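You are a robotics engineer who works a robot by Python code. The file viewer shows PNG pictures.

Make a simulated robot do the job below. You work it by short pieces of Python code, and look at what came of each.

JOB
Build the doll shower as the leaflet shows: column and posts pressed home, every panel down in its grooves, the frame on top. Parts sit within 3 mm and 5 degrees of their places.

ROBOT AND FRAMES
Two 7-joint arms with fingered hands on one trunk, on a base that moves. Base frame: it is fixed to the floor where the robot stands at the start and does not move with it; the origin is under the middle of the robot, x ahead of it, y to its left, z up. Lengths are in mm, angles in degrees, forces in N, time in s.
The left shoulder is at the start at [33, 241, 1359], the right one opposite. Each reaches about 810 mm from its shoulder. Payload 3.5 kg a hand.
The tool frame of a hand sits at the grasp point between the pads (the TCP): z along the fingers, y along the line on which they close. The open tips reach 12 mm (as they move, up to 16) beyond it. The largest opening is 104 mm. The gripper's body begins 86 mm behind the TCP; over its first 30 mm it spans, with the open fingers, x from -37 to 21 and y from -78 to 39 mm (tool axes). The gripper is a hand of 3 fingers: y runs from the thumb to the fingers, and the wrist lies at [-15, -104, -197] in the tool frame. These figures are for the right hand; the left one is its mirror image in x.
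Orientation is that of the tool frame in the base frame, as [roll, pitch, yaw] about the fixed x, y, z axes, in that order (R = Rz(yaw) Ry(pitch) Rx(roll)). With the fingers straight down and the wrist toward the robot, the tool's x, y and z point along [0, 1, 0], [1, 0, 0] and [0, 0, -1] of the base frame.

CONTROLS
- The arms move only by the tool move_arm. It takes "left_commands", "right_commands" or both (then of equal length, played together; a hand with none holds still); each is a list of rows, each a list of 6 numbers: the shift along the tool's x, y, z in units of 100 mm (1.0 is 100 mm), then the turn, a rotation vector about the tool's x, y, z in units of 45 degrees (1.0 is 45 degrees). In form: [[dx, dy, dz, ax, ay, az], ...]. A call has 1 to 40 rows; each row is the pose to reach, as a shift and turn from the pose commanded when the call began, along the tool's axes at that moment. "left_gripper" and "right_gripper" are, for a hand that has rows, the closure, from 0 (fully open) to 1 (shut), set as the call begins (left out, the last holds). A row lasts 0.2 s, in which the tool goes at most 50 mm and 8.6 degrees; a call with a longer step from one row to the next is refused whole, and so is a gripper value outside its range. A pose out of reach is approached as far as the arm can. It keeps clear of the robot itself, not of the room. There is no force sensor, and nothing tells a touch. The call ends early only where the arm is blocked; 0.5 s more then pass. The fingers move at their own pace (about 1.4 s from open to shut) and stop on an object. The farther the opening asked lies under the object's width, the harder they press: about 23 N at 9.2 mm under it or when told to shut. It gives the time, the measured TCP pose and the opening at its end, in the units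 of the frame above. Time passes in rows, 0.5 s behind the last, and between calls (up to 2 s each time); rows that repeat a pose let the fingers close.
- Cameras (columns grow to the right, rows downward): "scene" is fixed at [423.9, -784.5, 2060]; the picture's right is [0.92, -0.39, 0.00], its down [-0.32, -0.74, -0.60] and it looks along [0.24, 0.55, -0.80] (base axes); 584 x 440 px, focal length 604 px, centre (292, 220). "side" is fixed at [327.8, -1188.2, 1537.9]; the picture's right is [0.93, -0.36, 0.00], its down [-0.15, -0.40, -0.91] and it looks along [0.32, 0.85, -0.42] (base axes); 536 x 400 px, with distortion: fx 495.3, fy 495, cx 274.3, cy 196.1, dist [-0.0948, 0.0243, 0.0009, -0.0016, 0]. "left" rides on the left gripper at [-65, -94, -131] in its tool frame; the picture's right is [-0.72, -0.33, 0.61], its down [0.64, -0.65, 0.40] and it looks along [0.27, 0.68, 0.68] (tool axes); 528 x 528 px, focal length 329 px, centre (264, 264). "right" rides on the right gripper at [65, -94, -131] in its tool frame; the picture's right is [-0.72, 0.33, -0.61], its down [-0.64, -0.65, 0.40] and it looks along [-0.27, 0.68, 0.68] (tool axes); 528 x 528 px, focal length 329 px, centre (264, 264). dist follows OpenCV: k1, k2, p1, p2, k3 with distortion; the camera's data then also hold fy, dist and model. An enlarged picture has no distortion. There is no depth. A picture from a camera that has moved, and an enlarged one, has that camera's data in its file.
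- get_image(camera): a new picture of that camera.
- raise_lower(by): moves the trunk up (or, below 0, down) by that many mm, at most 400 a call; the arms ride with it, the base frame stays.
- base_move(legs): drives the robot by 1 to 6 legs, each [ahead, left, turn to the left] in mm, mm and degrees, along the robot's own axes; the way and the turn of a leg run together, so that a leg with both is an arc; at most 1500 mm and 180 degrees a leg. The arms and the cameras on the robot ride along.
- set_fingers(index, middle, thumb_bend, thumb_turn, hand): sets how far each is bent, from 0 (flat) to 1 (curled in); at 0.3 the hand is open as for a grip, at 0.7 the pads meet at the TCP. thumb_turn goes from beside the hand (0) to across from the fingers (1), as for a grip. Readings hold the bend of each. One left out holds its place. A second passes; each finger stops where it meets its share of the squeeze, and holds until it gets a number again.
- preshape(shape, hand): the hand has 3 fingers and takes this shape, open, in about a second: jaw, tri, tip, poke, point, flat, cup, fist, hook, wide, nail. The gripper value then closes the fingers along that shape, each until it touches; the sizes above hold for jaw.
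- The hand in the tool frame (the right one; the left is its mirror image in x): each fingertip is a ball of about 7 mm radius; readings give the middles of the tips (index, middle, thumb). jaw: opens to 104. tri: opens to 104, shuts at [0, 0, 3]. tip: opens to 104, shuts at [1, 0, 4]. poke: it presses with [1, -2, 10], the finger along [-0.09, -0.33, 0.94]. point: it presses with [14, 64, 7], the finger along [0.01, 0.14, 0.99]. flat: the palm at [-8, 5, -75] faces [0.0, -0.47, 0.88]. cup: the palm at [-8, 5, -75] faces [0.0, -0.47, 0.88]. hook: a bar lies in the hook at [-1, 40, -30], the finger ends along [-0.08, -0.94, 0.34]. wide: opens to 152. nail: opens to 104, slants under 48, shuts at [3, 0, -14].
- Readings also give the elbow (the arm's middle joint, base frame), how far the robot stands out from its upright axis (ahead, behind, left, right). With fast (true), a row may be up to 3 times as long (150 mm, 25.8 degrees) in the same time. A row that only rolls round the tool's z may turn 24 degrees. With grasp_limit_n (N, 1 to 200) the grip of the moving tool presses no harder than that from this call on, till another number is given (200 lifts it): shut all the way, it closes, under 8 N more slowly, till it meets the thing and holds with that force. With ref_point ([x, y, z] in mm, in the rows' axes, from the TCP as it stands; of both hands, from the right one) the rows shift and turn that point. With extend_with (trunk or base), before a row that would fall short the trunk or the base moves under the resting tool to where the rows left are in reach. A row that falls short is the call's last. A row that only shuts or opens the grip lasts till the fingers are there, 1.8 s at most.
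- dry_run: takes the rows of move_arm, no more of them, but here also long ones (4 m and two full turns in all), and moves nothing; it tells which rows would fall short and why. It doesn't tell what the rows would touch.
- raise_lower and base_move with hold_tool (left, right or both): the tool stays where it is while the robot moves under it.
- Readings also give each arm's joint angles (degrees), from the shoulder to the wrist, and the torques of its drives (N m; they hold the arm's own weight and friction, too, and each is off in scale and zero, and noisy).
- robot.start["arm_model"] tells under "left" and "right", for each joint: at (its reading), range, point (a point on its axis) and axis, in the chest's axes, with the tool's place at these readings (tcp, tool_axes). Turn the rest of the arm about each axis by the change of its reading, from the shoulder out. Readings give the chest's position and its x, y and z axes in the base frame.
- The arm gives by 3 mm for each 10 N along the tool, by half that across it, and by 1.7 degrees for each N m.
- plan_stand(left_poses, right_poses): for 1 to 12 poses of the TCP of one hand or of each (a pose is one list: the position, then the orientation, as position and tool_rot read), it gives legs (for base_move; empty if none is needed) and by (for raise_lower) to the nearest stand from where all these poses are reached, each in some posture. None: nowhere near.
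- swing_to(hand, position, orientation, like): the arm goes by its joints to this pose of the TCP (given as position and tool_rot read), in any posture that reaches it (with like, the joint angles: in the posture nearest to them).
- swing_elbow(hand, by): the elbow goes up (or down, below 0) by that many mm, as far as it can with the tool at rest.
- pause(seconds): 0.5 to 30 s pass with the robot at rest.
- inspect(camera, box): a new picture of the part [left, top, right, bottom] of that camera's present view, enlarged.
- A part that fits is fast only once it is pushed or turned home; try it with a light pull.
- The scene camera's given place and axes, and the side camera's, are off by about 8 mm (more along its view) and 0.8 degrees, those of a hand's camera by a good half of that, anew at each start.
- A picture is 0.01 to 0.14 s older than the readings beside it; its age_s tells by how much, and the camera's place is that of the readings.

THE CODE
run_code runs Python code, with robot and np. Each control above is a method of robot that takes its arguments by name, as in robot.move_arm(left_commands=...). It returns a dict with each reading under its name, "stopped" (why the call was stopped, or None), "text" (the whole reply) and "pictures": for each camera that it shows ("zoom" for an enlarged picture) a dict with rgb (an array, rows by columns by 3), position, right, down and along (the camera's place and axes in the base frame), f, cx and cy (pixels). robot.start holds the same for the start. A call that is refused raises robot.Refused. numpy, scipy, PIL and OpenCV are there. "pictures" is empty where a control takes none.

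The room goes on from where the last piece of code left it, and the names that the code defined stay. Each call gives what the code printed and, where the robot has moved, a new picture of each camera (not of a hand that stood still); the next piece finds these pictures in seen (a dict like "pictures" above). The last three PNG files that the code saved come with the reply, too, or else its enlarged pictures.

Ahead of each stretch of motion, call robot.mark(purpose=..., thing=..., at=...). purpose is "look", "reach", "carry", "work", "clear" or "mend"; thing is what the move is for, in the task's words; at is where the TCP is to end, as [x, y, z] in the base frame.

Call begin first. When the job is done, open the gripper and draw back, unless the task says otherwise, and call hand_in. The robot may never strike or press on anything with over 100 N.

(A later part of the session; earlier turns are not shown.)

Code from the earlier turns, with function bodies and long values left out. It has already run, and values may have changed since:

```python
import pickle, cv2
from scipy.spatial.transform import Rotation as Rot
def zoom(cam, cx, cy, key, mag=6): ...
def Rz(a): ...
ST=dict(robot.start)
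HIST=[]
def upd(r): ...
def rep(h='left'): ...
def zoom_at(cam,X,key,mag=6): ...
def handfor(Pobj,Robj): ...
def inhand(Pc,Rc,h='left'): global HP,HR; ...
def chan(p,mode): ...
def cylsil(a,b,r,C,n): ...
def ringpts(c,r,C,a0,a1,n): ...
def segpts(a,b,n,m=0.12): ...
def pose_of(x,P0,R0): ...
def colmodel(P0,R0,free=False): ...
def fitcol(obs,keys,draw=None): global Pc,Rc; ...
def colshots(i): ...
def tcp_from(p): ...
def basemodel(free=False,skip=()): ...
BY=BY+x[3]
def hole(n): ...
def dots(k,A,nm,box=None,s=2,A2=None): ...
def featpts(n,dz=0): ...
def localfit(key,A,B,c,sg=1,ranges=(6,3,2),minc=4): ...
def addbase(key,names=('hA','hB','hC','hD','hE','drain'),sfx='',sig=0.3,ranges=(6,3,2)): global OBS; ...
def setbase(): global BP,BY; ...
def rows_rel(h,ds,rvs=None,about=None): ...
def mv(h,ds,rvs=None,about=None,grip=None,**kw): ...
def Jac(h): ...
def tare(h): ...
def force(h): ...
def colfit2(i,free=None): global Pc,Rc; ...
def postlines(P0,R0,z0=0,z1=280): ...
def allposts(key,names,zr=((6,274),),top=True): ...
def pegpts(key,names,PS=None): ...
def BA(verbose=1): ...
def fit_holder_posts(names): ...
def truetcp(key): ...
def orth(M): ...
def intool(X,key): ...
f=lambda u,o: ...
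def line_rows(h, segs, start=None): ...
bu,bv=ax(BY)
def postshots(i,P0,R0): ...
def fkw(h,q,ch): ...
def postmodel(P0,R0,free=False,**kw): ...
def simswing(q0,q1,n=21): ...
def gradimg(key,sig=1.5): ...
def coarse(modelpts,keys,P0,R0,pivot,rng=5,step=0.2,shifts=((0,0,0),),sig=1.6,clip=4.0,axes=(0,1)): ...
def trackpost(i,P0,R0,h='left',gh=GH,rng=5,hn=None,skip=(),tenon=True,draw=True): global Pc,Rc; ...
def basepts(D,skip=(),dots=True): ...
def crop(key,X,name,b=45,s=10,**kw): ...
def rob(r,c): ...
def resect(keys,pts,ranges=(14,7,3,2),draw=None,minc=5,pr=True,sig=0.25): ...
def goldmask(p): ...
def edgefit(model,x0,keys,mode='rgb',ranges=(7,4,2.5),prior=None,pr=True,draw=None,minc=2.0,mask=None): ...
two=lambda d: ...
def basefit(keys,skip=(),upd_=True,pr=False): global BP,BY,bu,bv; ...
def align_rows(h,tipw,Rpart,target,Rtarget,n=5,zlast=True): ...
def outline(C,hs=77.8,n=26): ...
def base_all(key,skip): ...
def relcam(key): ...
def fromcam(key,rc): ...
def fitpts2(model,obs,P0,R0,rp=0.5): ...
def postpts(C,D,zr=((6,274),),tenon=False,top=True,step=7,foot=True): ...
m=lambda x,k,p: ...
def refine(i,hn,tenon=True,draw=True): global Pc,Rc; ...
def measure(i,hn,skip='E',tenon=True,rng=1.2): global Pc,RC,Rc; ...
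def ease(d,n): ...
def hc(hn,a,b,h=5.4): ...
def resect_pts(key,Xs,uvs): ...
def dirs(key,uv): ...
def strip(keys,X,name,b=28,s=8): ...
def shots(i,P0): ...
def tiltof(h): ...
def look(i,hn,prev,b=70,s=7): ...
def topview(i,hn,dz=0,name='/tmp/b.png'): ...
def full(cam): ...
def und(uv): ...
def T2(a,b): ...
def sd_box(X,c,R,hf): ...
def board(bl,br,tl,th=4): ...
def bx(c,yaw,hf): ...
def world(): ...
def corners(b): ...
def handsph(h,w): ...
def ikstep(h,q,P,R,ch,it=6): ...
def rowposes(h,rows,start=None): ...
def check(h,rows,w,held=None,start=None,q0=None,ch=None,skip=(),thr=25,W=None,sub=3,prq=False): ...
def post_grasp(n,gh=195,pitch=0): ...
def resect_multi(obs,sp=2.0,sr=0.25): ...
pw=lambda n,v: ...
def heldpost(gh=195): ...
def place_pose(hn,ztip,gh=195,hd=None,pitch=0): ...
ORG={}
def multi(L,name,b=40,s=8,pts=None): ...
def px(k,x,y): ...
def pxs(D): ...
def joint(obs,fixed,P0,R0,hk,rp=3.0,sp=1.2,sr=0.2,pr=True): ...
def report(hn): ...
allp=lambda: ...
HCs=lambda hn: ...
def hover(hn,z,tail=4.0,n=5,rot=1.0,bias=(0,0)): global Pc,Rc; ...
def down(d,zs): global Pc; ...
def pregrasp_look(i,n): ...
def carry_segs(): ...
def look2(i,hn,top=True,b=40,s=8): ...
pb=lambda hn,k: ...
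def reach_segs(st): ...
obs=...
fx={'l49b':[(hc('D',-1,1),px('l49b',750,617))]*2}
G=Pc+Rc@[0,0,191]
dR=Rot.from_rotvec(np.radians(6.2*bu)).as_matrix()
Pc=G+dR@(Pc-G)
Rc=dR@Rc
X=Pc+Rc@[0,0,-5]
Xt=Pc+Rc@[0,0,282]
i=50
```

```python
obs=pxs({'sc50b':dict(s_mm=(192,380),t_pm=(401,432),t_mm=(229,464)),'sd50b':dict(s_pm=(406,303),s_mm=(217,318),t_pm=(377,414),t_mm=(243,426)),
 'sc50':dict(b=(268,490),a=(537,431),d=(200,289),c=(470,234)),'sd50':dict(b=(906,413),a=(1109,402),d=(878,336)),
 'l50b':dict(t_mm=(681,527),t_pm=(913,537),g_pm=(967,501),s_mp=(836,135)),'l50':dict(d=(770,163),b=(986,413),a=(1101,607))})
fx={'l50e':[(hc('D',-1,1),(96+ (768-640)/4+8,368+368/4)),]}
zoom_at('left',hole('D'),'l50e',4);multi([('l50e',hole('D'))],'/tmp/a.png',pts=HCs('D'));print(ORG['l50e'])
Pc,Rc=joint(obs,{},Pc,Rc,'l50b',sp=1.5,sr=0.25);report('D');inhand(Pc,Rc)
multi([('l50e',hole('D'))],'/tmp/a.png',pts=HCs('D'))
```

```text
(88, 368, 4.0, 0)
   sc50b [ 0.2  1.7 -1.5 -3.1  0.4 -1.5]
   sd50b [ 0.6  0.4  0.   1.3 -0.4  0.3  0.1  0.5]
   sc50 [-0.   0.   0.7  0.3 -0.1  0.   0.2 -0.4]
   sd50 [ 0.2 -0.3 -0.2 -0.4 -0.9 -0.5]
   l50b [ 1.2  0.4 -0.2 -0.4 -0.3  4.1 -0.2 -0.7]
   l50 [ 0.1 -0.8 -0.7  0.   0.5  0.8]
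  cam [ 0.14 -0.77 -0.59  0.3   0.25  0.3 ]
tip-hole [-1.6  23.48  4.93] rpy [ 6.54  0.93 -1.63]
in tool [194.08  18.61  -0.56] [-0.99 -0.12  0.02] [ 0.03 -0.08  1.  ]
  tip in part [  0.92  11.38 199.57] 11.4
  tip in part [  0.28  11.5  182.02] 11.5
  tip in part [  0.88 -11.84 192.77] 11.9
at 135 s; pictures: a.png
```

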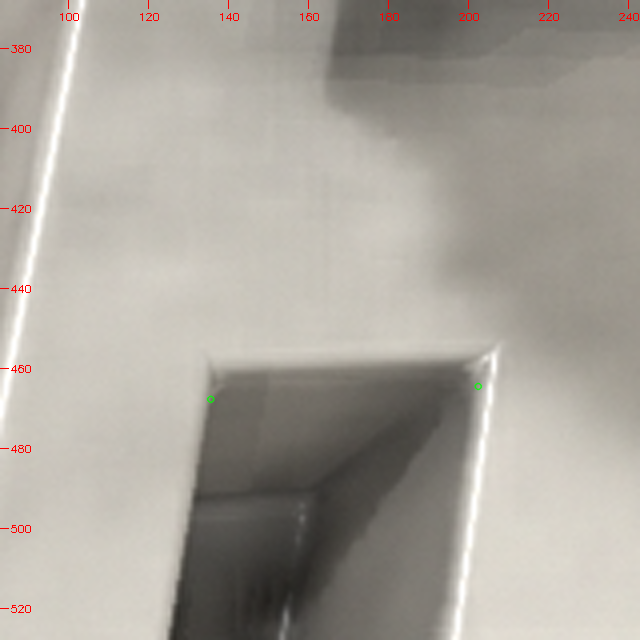

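```python
fx={'l50e':[(hc('D',-1,1),px('l50e',210,363)),(hc('D',1,1),px('l50e',489,354))]}
Pc,Rc=joint(obs,fx,Pc,Rc,'l50b',sp=1.5,sr=0.25,pr=False);report('D')
Rc=Rot.from_rotvec(np.radians(-0.2*bv)).as_matrix()@Rc
robot.mark(purpose='mend',thing='post',at=[676,323,1009])
hover('D',4.0,tail=3,n=6,bias=(0.25,-0.2));rep();force('left');look2(51,'D')
```

```text
tip-hole [-1.8  21.98  5.66] rpy [ 6.43  0.94 -1.66]
move [  2.01 -22.18  -1.66] [-6.48 -0.27  1.7 ]
t 137.1 left [675.6, 323.7, 1009.2] [-81.5, 83.6, -80.3] w 4.9 
  q [-19.5, -1.5, 13.7, 133.4, -49.5, -33.8, 146.3] tq [1.35, 1.18, 1.04, 5.2, -0.83, 0.79, 0.04] elbow [213.7, 158.1, 942.5] 
  tips [[-5.4, 6.7, 4.4], [11.6, 7.1, 2.6], [0.1, -15.4, 2.8]] base [258.5, -81.6, -0.5] chest [298.4, -82.5, 1228.9] [0.1088, -0.0006, 0.9941]
  force on the world ~ [-1.8 -1.7 -0.1] res [ 0.4 -0.8 -0.1 -0.1 -0.1 -0.   0. ]
at 137 s; pictures: scene, left, side, a.png, b.png, c.png
```

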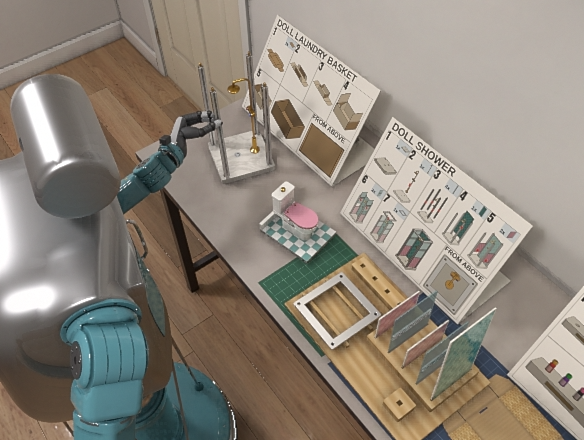

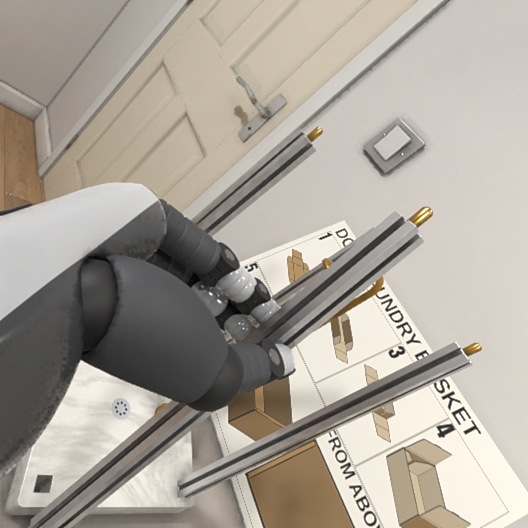

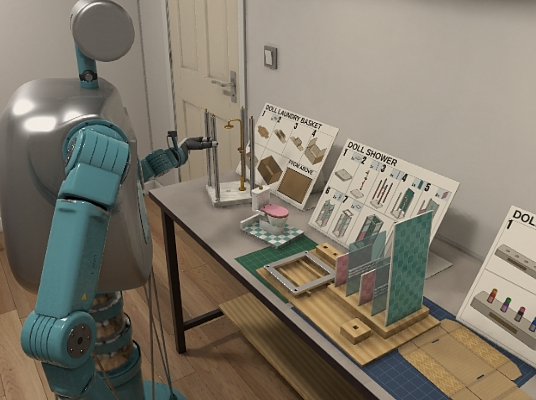

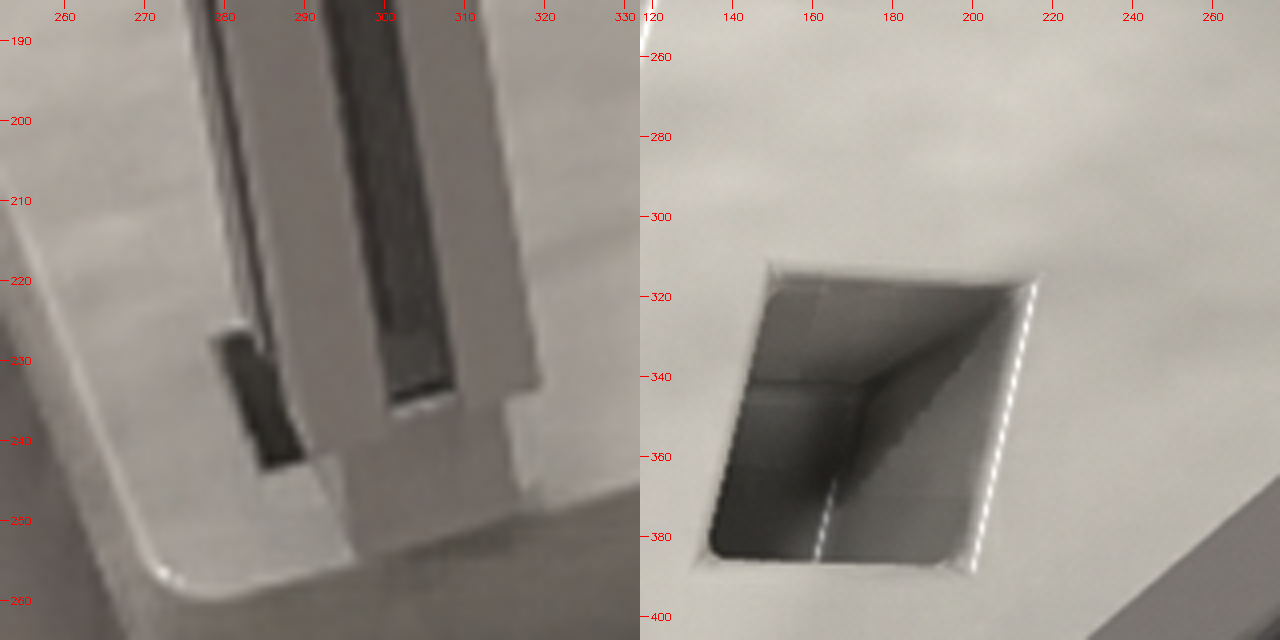

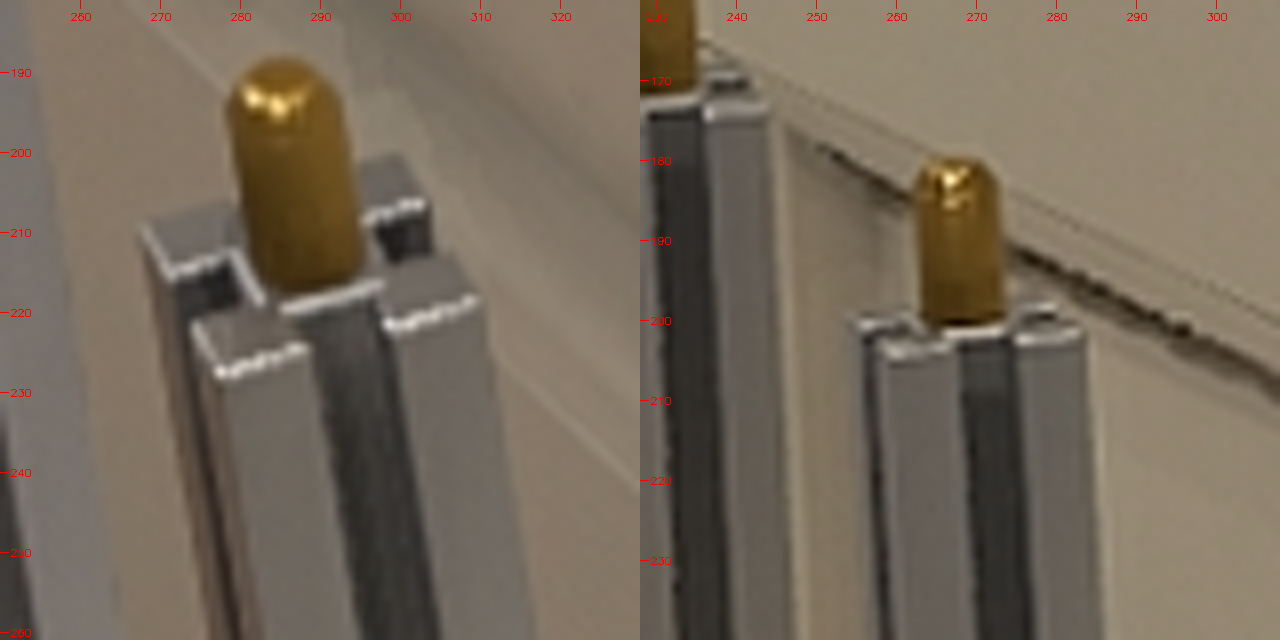

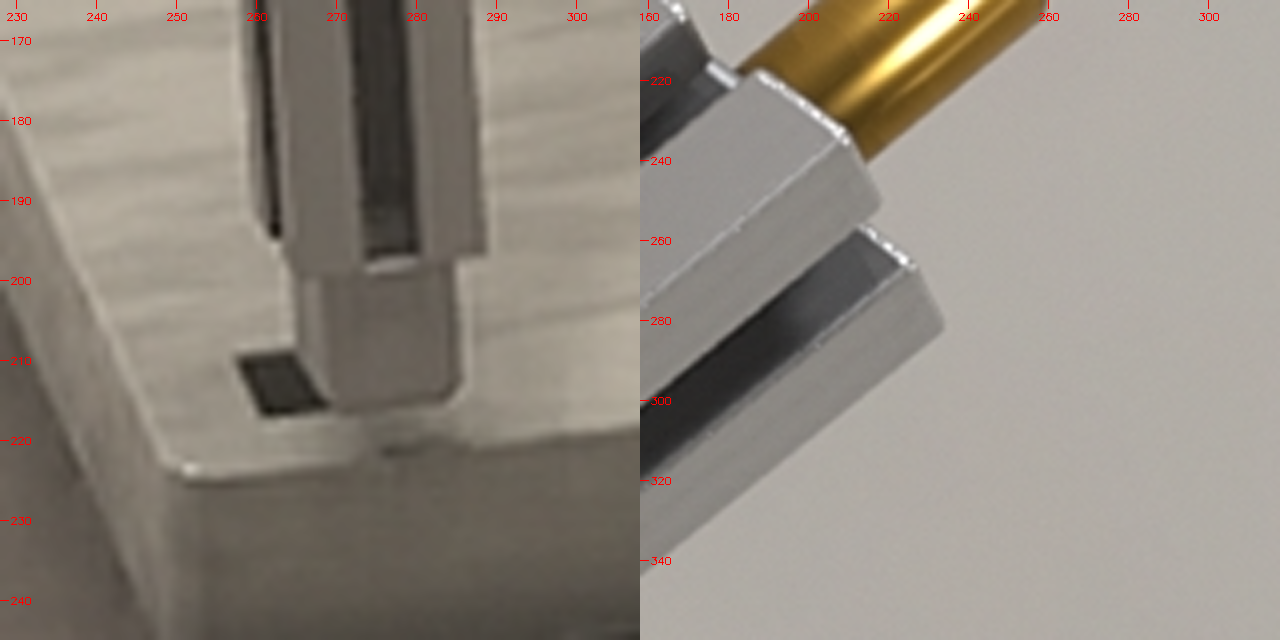

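```python
def pegpx(cam='left',c=(410,230)):
    p=zoom(cam,*c,'tmp',3);im=p['rgb'].astype(float)
    m=(im[...,0]>im[...,2]*1.7+10);n,lab,stt,cen=cv2.connectedComponentsWithStats(m.astype(np.uint8))
    j=1+np.argmin([np.linalg.norm(cen[k]-[290,230]) if stt[k,4]>600 else 1e9 for k in range(1,n)])
    return ((cen[j]-[p['cx'],p['cy']])/p['f']*200).round(2)
print(pegpx(),ST['left_bend'])
for k in range(3):
    upd(robot.pause(seconds=0.6));print(ST['clock'],pegpx(),ST['left_fingertips'],ST['left_bend'],ST['left_gripper_width'])
for h in HIST[-12:]: print(h['clock'],h['left_bend'],h['left_gripper_width'],h['left_fingertips'])
```

```text
[ 95.38 -28.78] [0.7, 0.7, 0.64, 1.0]
137.7 [ 87.6  -34.44] [[-5.4, 8.7, 4.9], [11.7, 5.5, 2.8], [-2.1, -14.8, 2.7]] [0.69, 0.71, 0.64, 1.0] 4.9
138.3 [ 99.7 -27.6] [[-8.1, 7.0, 3.4], [12.3, 8.0, 3.3], [0.1, -14.8, 3.6]] [0.69, 0.7, 0.64, 1.0] 4.4
138.9 [ 99.68 -27.55] [[-8.1, 7.0, 3.4], [12.3, 8.0, 3.3], [0.1, -14.8, 3.6]] [0.69, 0.7, 0.64, 1.0] 4.3
117.3 [0.55, 0.56, 0.56, 1.0] 35.5 [[-5.2, 26.1, 3.7], [10.8, 24.8, 3.7], [-0.5, -27.4, 4.2]]
122.3 [0.55, 0.56, 0.56, 1.0] 35.5 [[-5.2, 26.1, 3.7], [10.8, 24.8, 3.7], [-0.5, -27.4, 4.2]]
123.7 [0.55, 0.56, 0.56, 1.0] 35.5 [[-5.2, 26.1, 3.7], [10.8, 24.8, 3.7], [-0.5, -27.4, 4.2]]
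125.2 [0.68, 0.69, 0.63, 1.0] 9.1 [[-6.9, 7.7, 5.3], [11.2, 9.1, 4.4], [-0.2, -18.3, 2.6]]
126.7 [0.7, 0.69, 0.64, 1.0] 5.3 [[-8.4, 5.7, 4.2], [9.5, 9.3, 3.9], [0.4, -14.9, 2.8]]
128.1 [0.7, 0.69, 0.64, 1.0] 4.9 [[-8.4, 5.7, 4.2], [11.2, 7.4, 3.5], [0.1, -15.6, 3.1]]
133.4 [0.7, 0.69, 0.64, 1.0] 5.4 [[-2.9, 7.2, 4.5], [11.7, 7.3, 4.2], [1.7, -13.7, 3.1]]
135.2 [0.69, 0.68, 0.64, 1.0] 4.4 [[-5.4, 6.7, 4.4], [12.0, 8.9, 3.5], [4.0, -15.5, 2.3]]
137.1 [0.7, 0.7, 0.64, 1.0] 4.9 [[-5.4, 6.7, 4.4], [11.6, 7.1, 2.6], [0.1, -15.4, 2.8]]
137.7 [0.69, 0.71, 0.64, 1.0] 4.9 [[-5.4, 8.7, 4.9], [11.7, 5.5, 2.8], [-2.1, -14.8, 2.7]]
138.3 [0.69, 0.7, 0.64, 1.0] 4.4 [[-8.1, 7.0, 3.4], [12.3, 8.0, 3.3], [0.1, -14.8, 3.6]]
138.9 [0.69, 0.7, 0.64, 1.0] 4.3 [[-8.1, 7.0, 3.4], [12.3, 8.0, 3.3], [0.1, -14.8, 3.6]]
at 139 s; pictures: scene, side, 600_zoom.png, 602_zoom.png, 604_zoom.png
```

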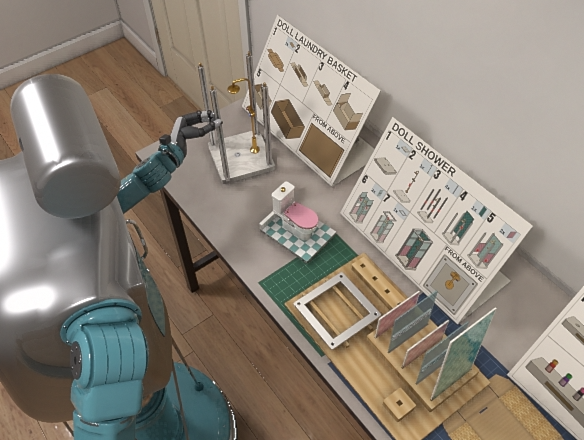

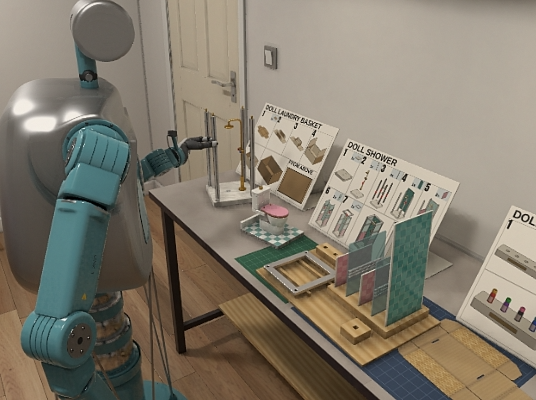

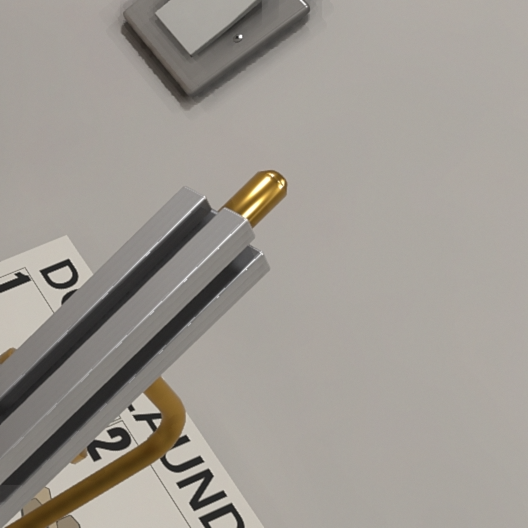

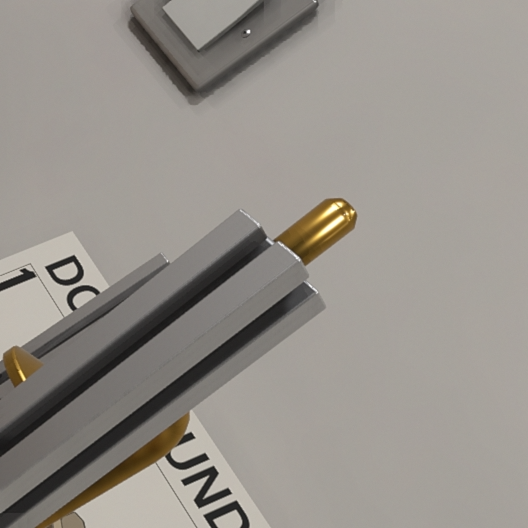

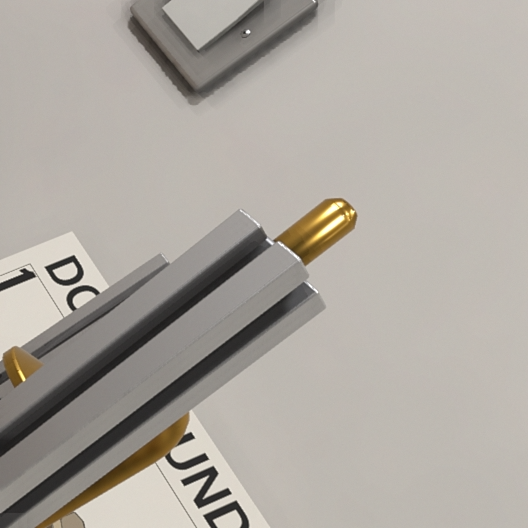

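```python
upd(robot.pause(seconds=1.0));print(ST['clock'],pegpx(),ST['left_fingertips'],ST['left_bend'],ST['left_gripper_width']);force('left')
Pc=hole('D')+[0,-10,16];Rc=Rz(BY)@Rot.from_euler('x',-3,degrees=True).as_matrix()
look2(52,'D',b=53,s=6)
```

```text
139.9 [ 95.8  -28.81] [[-6.0, 7.1, 4.2], [12.2, 6.7, 3.0], [0.1, -14.8, 3.6]] [0.7, 0.7, 0.64, 1.0] 5.0
  force on the world ~ [-2.1 -2.3 -0.1] res [ 0.4 -0.4 -0.2  0.1  0.  -0.1 -0. ]
at 140 s; pictures: scene, side, a.png, b.png, c.png
```

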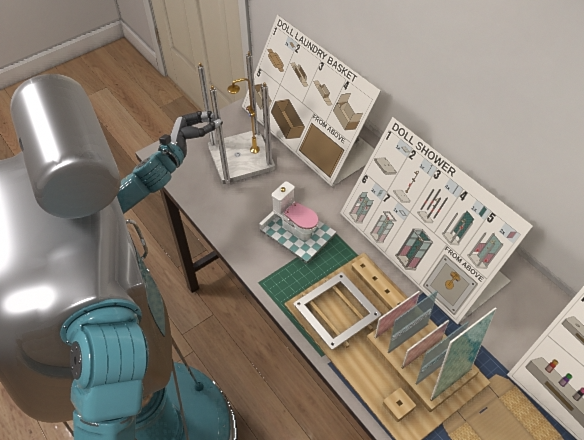

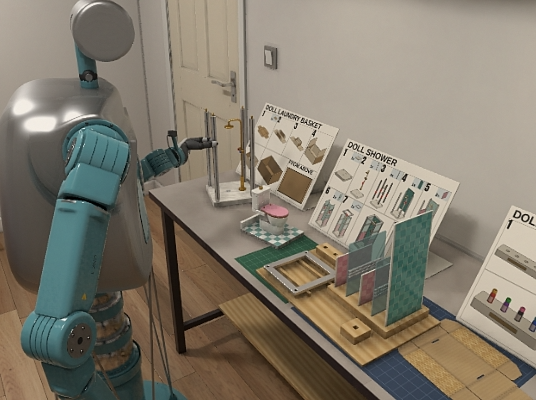

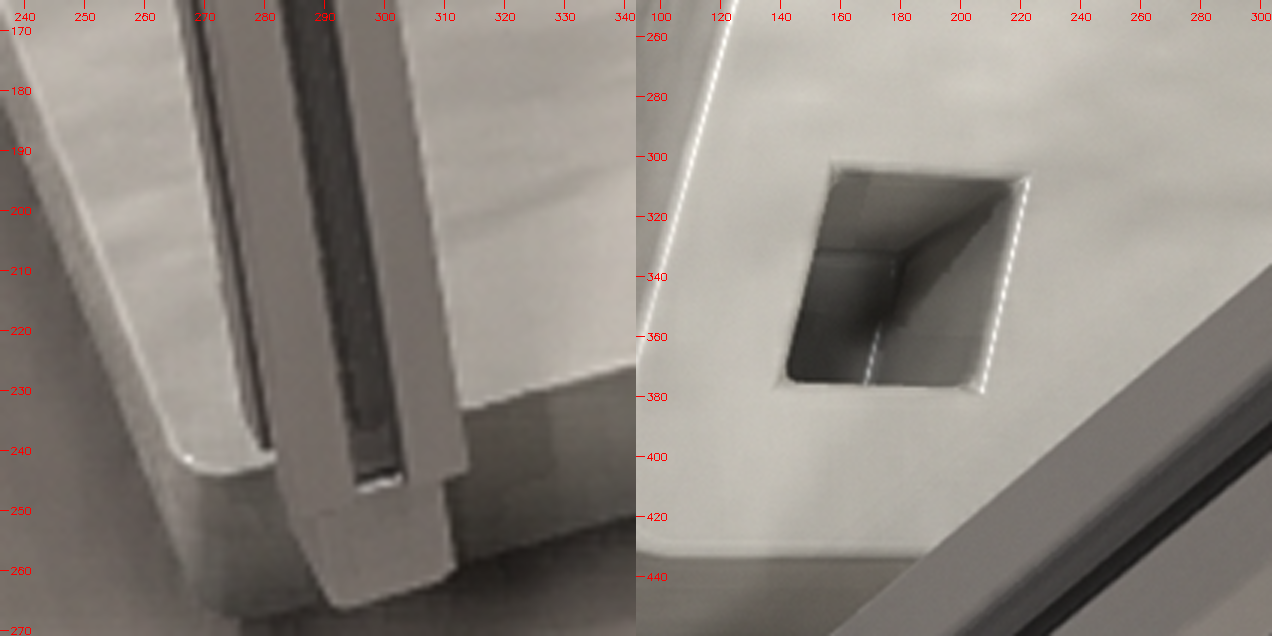

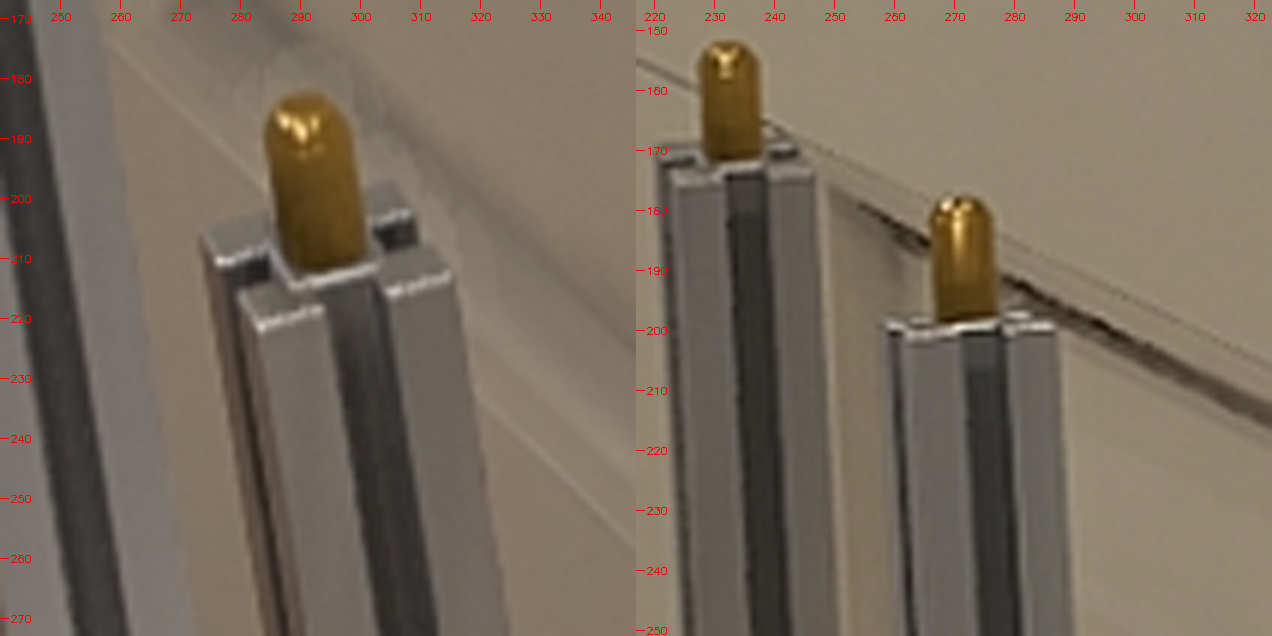

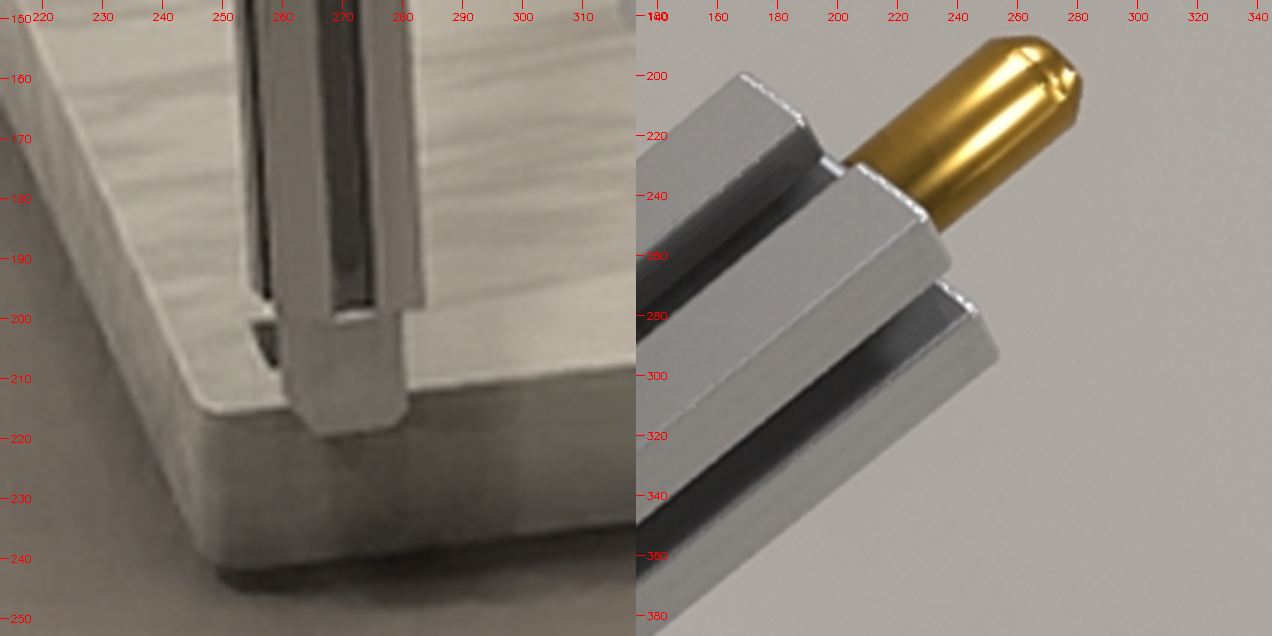

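```python
rv=5.5*bu;s=[0.1,0.35,0.65,0.9,1]
mv('left',[np.array([0,0,2.5])*min(1,2*a) for a in s],[rv*a for a in s],grasp_limit_n=12)
print(ST['clock'],pegpx(),ST['left_fingertips'],ST['left_bend'],ST['left_gripper_width'])
for k in range(3):
    upd(robot.pause(seconds=0.6));print(ST['clock'],pegpx(),ST['left_fingertips'],ST['left_bend'],ST['left_gripper_width'])
Pc=hole('D')+[0,0,18];Rc=Rz(BY)
look2(53,'D',b=53,s=6)
```

```text
141.2 [ 96.03 -27.68] [[-5.8, 8.0, 4.1], [11.7, 8.2, 3.9], [1.0, -16.1, 2.5]] [0.69, 0.7, 0.64, 1.0] 6.4
141.8 [ 96.11 -27.5 ] [[-5.8, 8.0, 4.1], [11.7, 8.2, 3.9], [1.0, -16.1, 2.5]] [0.69, 0.7, 0.64, 1.0] 6.2
142.4 [ 96.09 -27.49] [[-5.8, 8.0, 4.1], [11.7, 8.2, 3.9], [1.0, -16.1, 2.5]] [0.69, 0.7, 0.64, 1.0] 6.2
143.0 [ 96.07 -27.47] [[-5.8, 8.0, 4.1], [11.7, 8.2, 3.9], [1.0, -16.1, 2.5]] [0.69, 0.7, 0.64, 1.0] 6.2
at 143 s; pictures: scene, left, side, a.png, b.png, c.png
```

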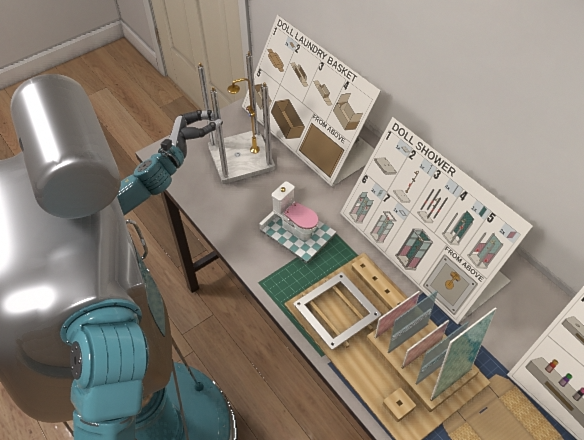

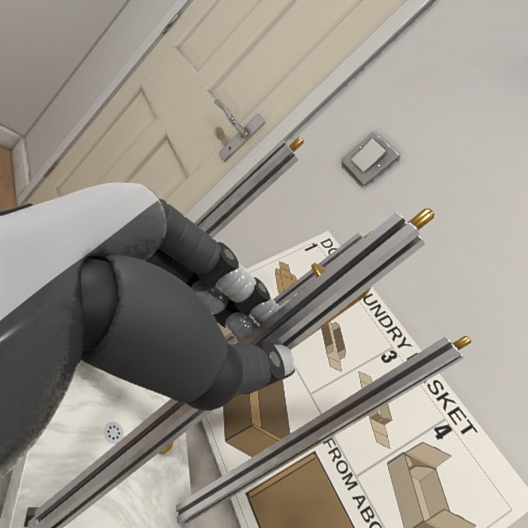

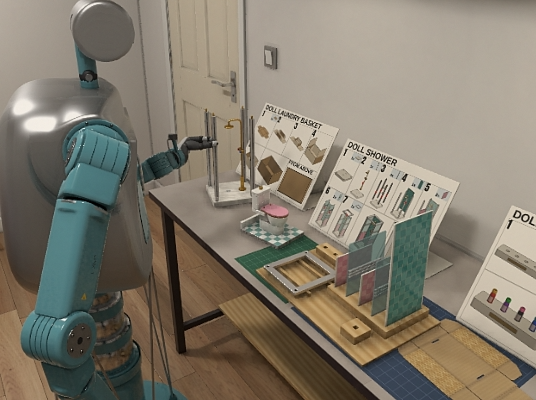

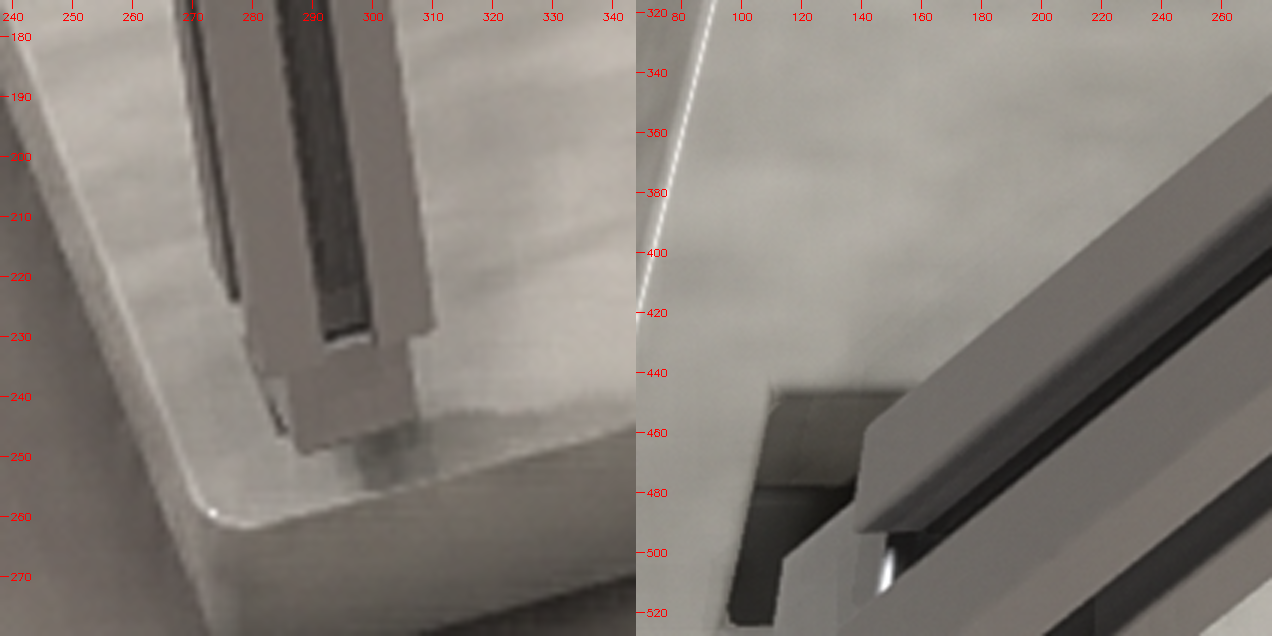

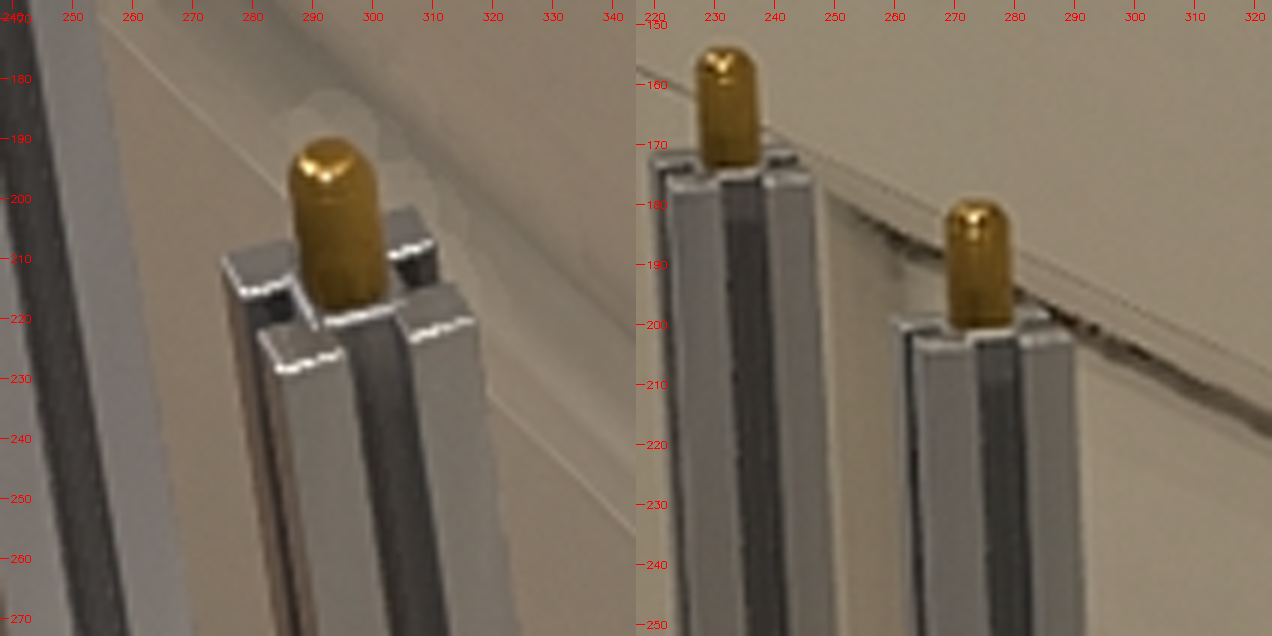

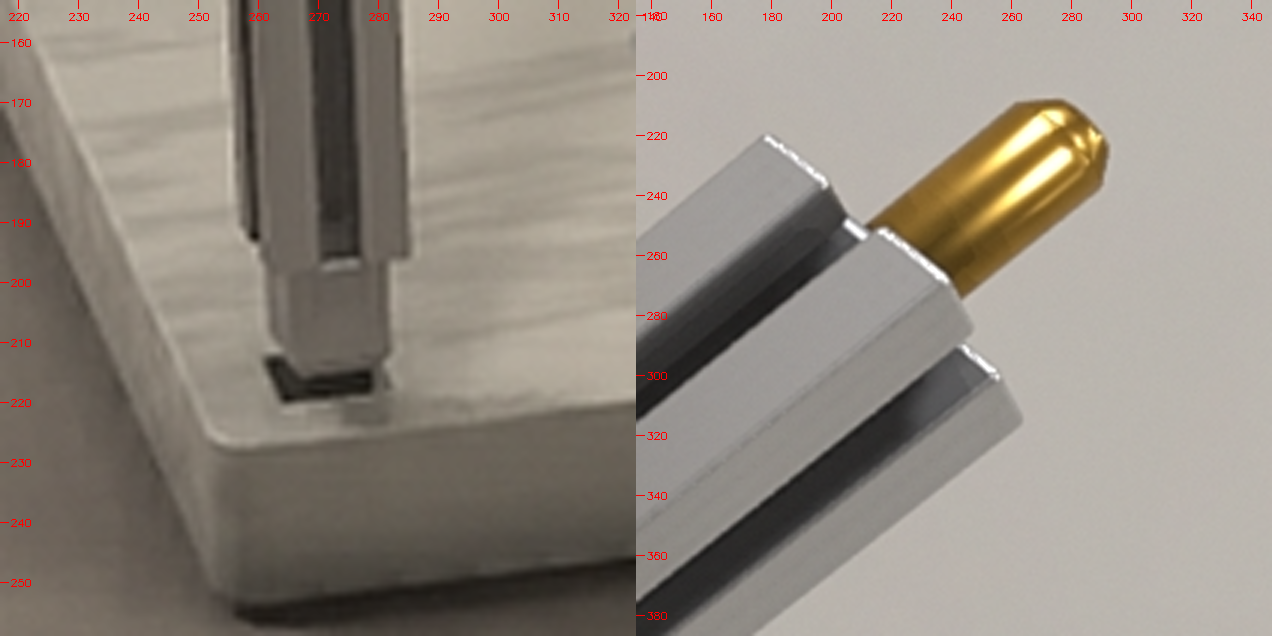

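```python
obs=pxs({'sc53b':dict(s_mm=(259,380),s_pm=(437,330),t_mm=(299,456),t_pm=(419,418)),'sd53b':dict(s_pm=(411,257),t_pm=(390,356),t_mm=(291,362)),
 'sc53':dict(b=(277,375),a=(476,321),d=(221,258),c=(414,206)),'sd53':dict(b=(917,351),a=(1074,339),d=(893,319)),
 'l53b':dict(g_mp=(856,533),s_mp=(866,431),t_mp=(783,559)),'l53':dict(d=(767,133),b=(950,282),a=(1023,422))})
fx={'l53b':[(hc('D',-1,1),px('l53b',772,391)),(hc('D',-1,-1),px('l53b',726,626))]}
Pc,Rc=joint(obs,fx,Pc,Rc,'l53b',sp=2,sr=0.3);report('D')
Rc=Rot.from_rotvec(np.radians(-0.2*bv)).as_matrix()@Rc
robot.mark(purpose='carry',thing='post',at=[676,323,993])
hover('D',2.5,tail=3,n=4,bias=(0.25,-0.2));rep();force('left');look2(54,'D')
```

```text
sc53b [ 2.   0.5  0.5 -0.  -0.6 -1.5 -0.6 -0.9]
   sd53b [ 0.3  1.1 -0.3 -0.4 -0.1  2.3]
   sc53 [ 0.7 -0.1  0.1  0.5 -0.8 -0.5 -0.  -0.3]
   sd53 [ 2.5  0.  -0.1  0.2 -1.3 -0.4]
   l53b [-3.1 -0.3 -0.2 -5.5  2.3  1. ]
   l53 [-0.2 -0.3 -0.4 -0.3  0.7  0.8]
   l53b [ 1.3  0.6 -0.9 -0.8]
  cam [ 0.56 -0.45 -0.52  0.1   0.54  0.25]
tip-hole [-1.32 -9.92  6.56] rpy [-2.88  0.94  2.61]
move [ 1.53  9.72 -4.06] [ 2.86 -0.84 -2.63]
t 144.6 left [673.0, 322.0, 1008.5] [37.1, 87.1, 35.9] w 6.1 
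  q [-21.3, -0.8, 15.1, 129.9, -62.6, -25.5, 155.6] tq [1.54, 1.72, 1.16, 5.31, -0.64, 0.5, 0.03] elbow [203.0, 161.4, 946.9] 
  tips [[-5.8, 8.0, 4.1], [11.7, 8.2, 3.9], [1.0, -16.1, 2.5]] base [258.5, -81.6, -0.5] chest [298.5, -82.5, 1228.7] [0.109, -0.0006, 0.994]
  force on the world ~ [-0.9 -0.3 -0.1] res [ 0.3 -0.4 -0.4  0.2  0.1 -0.2  0. ]
at 145 s; pictures: scene, left, side, a.png, b.png, c.png
```

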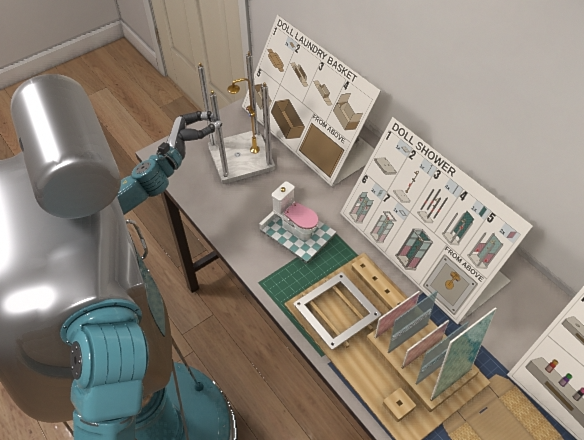

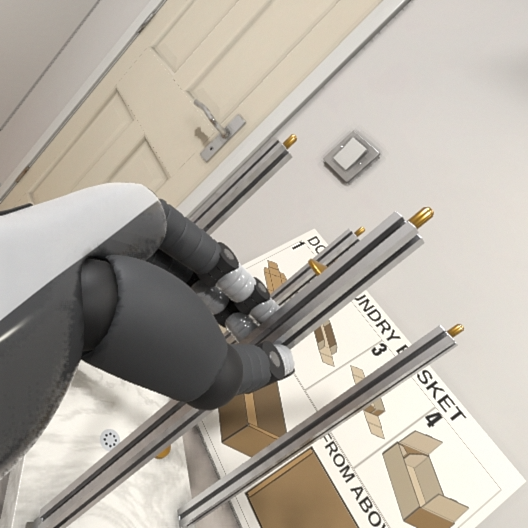

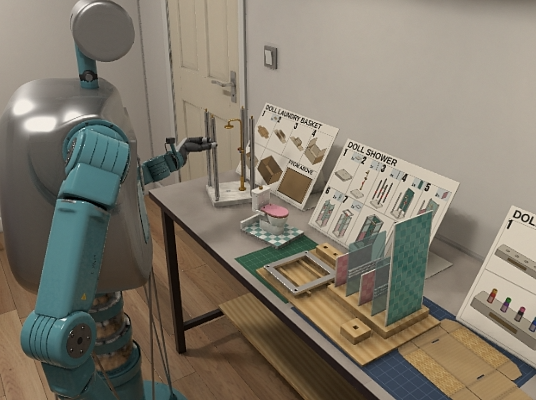

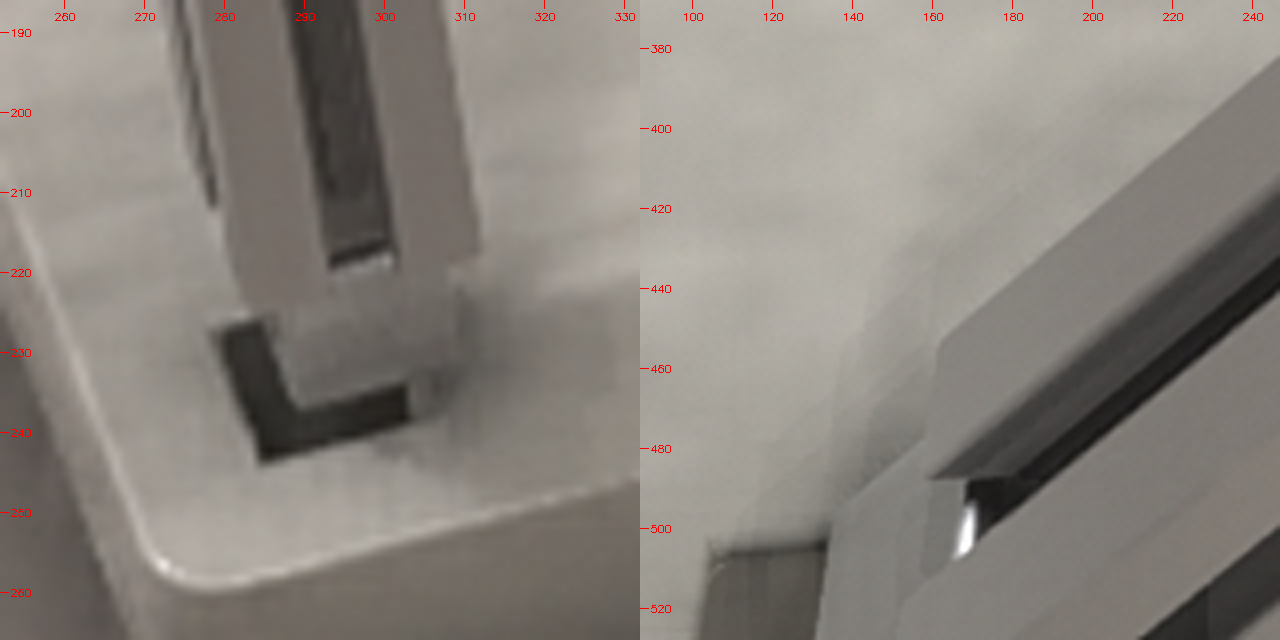

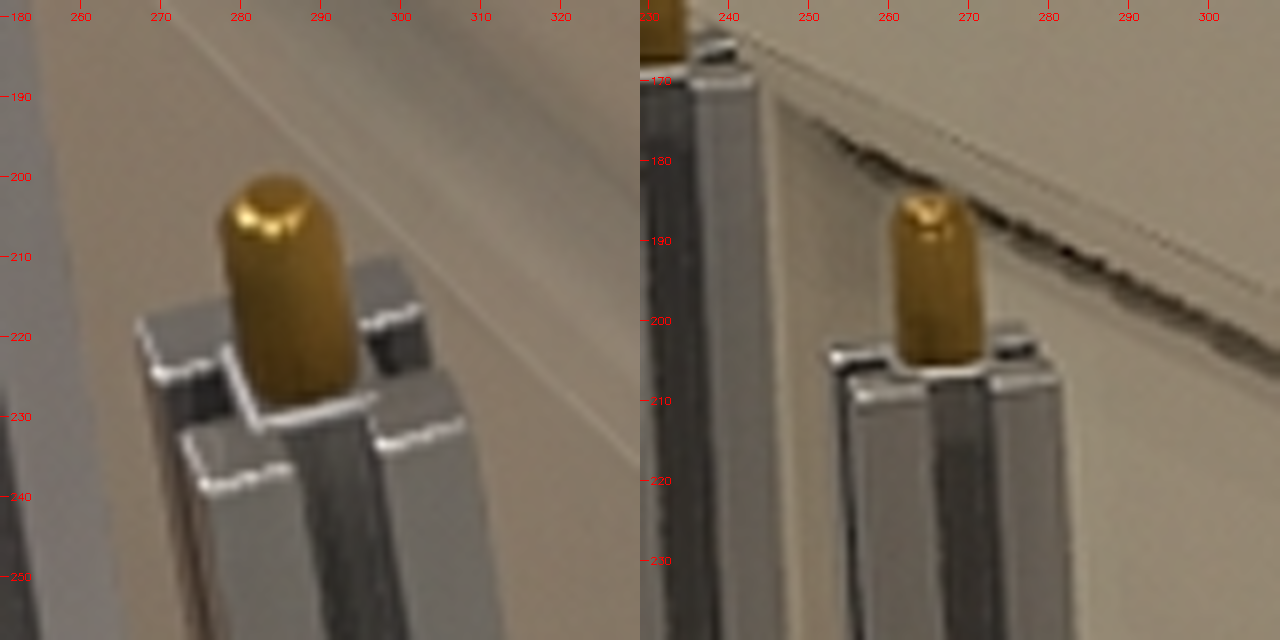

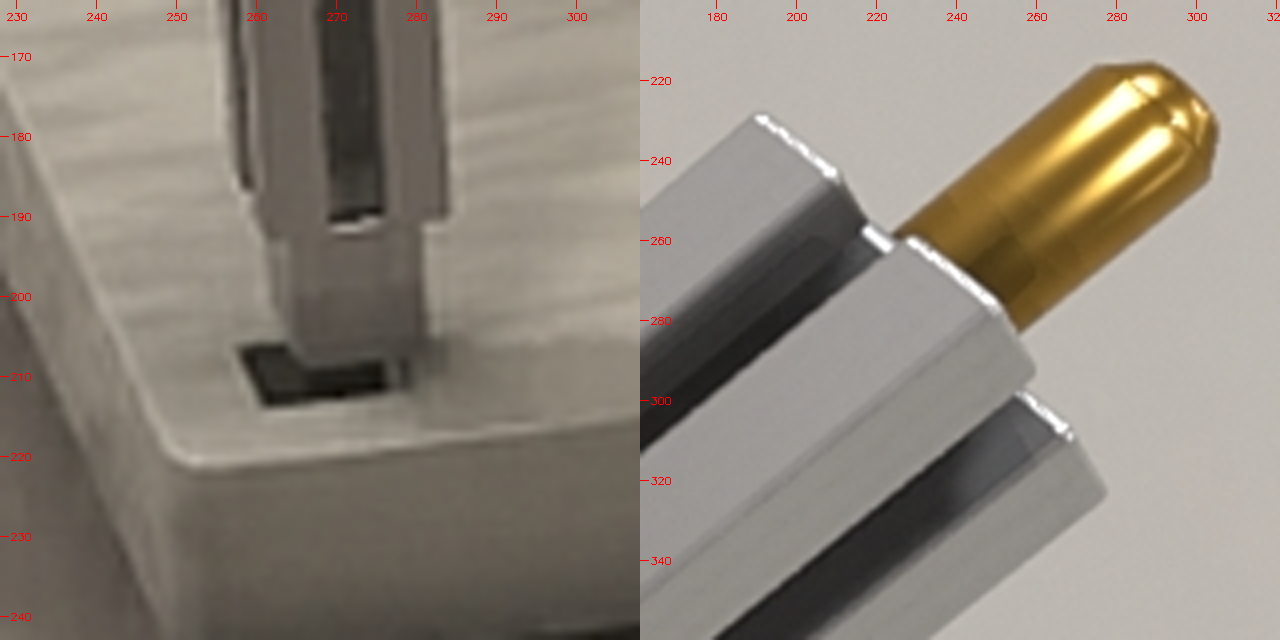

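```python
obs=pxs({'sc54b':dict(s_mm=(246,312),s_pm=(483,259),t_mm=(300,412)),'sd54b':dict(s_mm=(263,238),s_pm=(452,219),t_pm=(428,345),t_mm=(293,352)),
 'sc54':dict(b=(202,492),a=(467,423),d=(136,320),c=(402,256)),'sd54':dict(b=(855,404),a=(1059,381),d=(828,349)),
 'l54b':dict(g_mp=(930,480),s_mp=(940,345),t_mp=(835,512)),'l54':dict(d=(760,113),b=(1003,305),a=(1108,490))})
fx={'l54b':[(hc('D',-1,1),px('l54b',712,552))]*2}
Pc,Rc=joint(obs,fx,Pc,Rc,'l54b',sp=2,sr=0.3);report('D')
multi([('sc54b',hole('D')+[0,0,6]),('sd54b',hole('D')+[0,0,4])],'/tmp/a.png',pts=allp()+HCs('D'))
```

```text
sc54b [ 1.1  0.8  0.9 -1.4 -0.5 -2.7]
   sd54b [-0.2  1.7  0.2  0.2 -0.4 -1.3  0.5  1.6]
   sc54 [-0.2  0.3  0.9  1.1 -0.4 -0.5  0.2 -0.6]
   sd54 [ 0.3 -1.1  0.1  0.4 -1.3 -1.4]
   l54b [-6.  -0.4 -0.6 -5.3  0.5  2.4]
   l54 [-0.  -0.5 -1.1 -0.1  1.3  3. ]
   l54b [0.2 0.  0.2 0. ]
  cam [ 0.29 -0.47 -0.16  0.18  0.43 -0.  ]
tip-hole [2.24 0.02 2.08] rpy [ 0.06 -0.68 -1.12]
at 145 s; pictures: a.png
```

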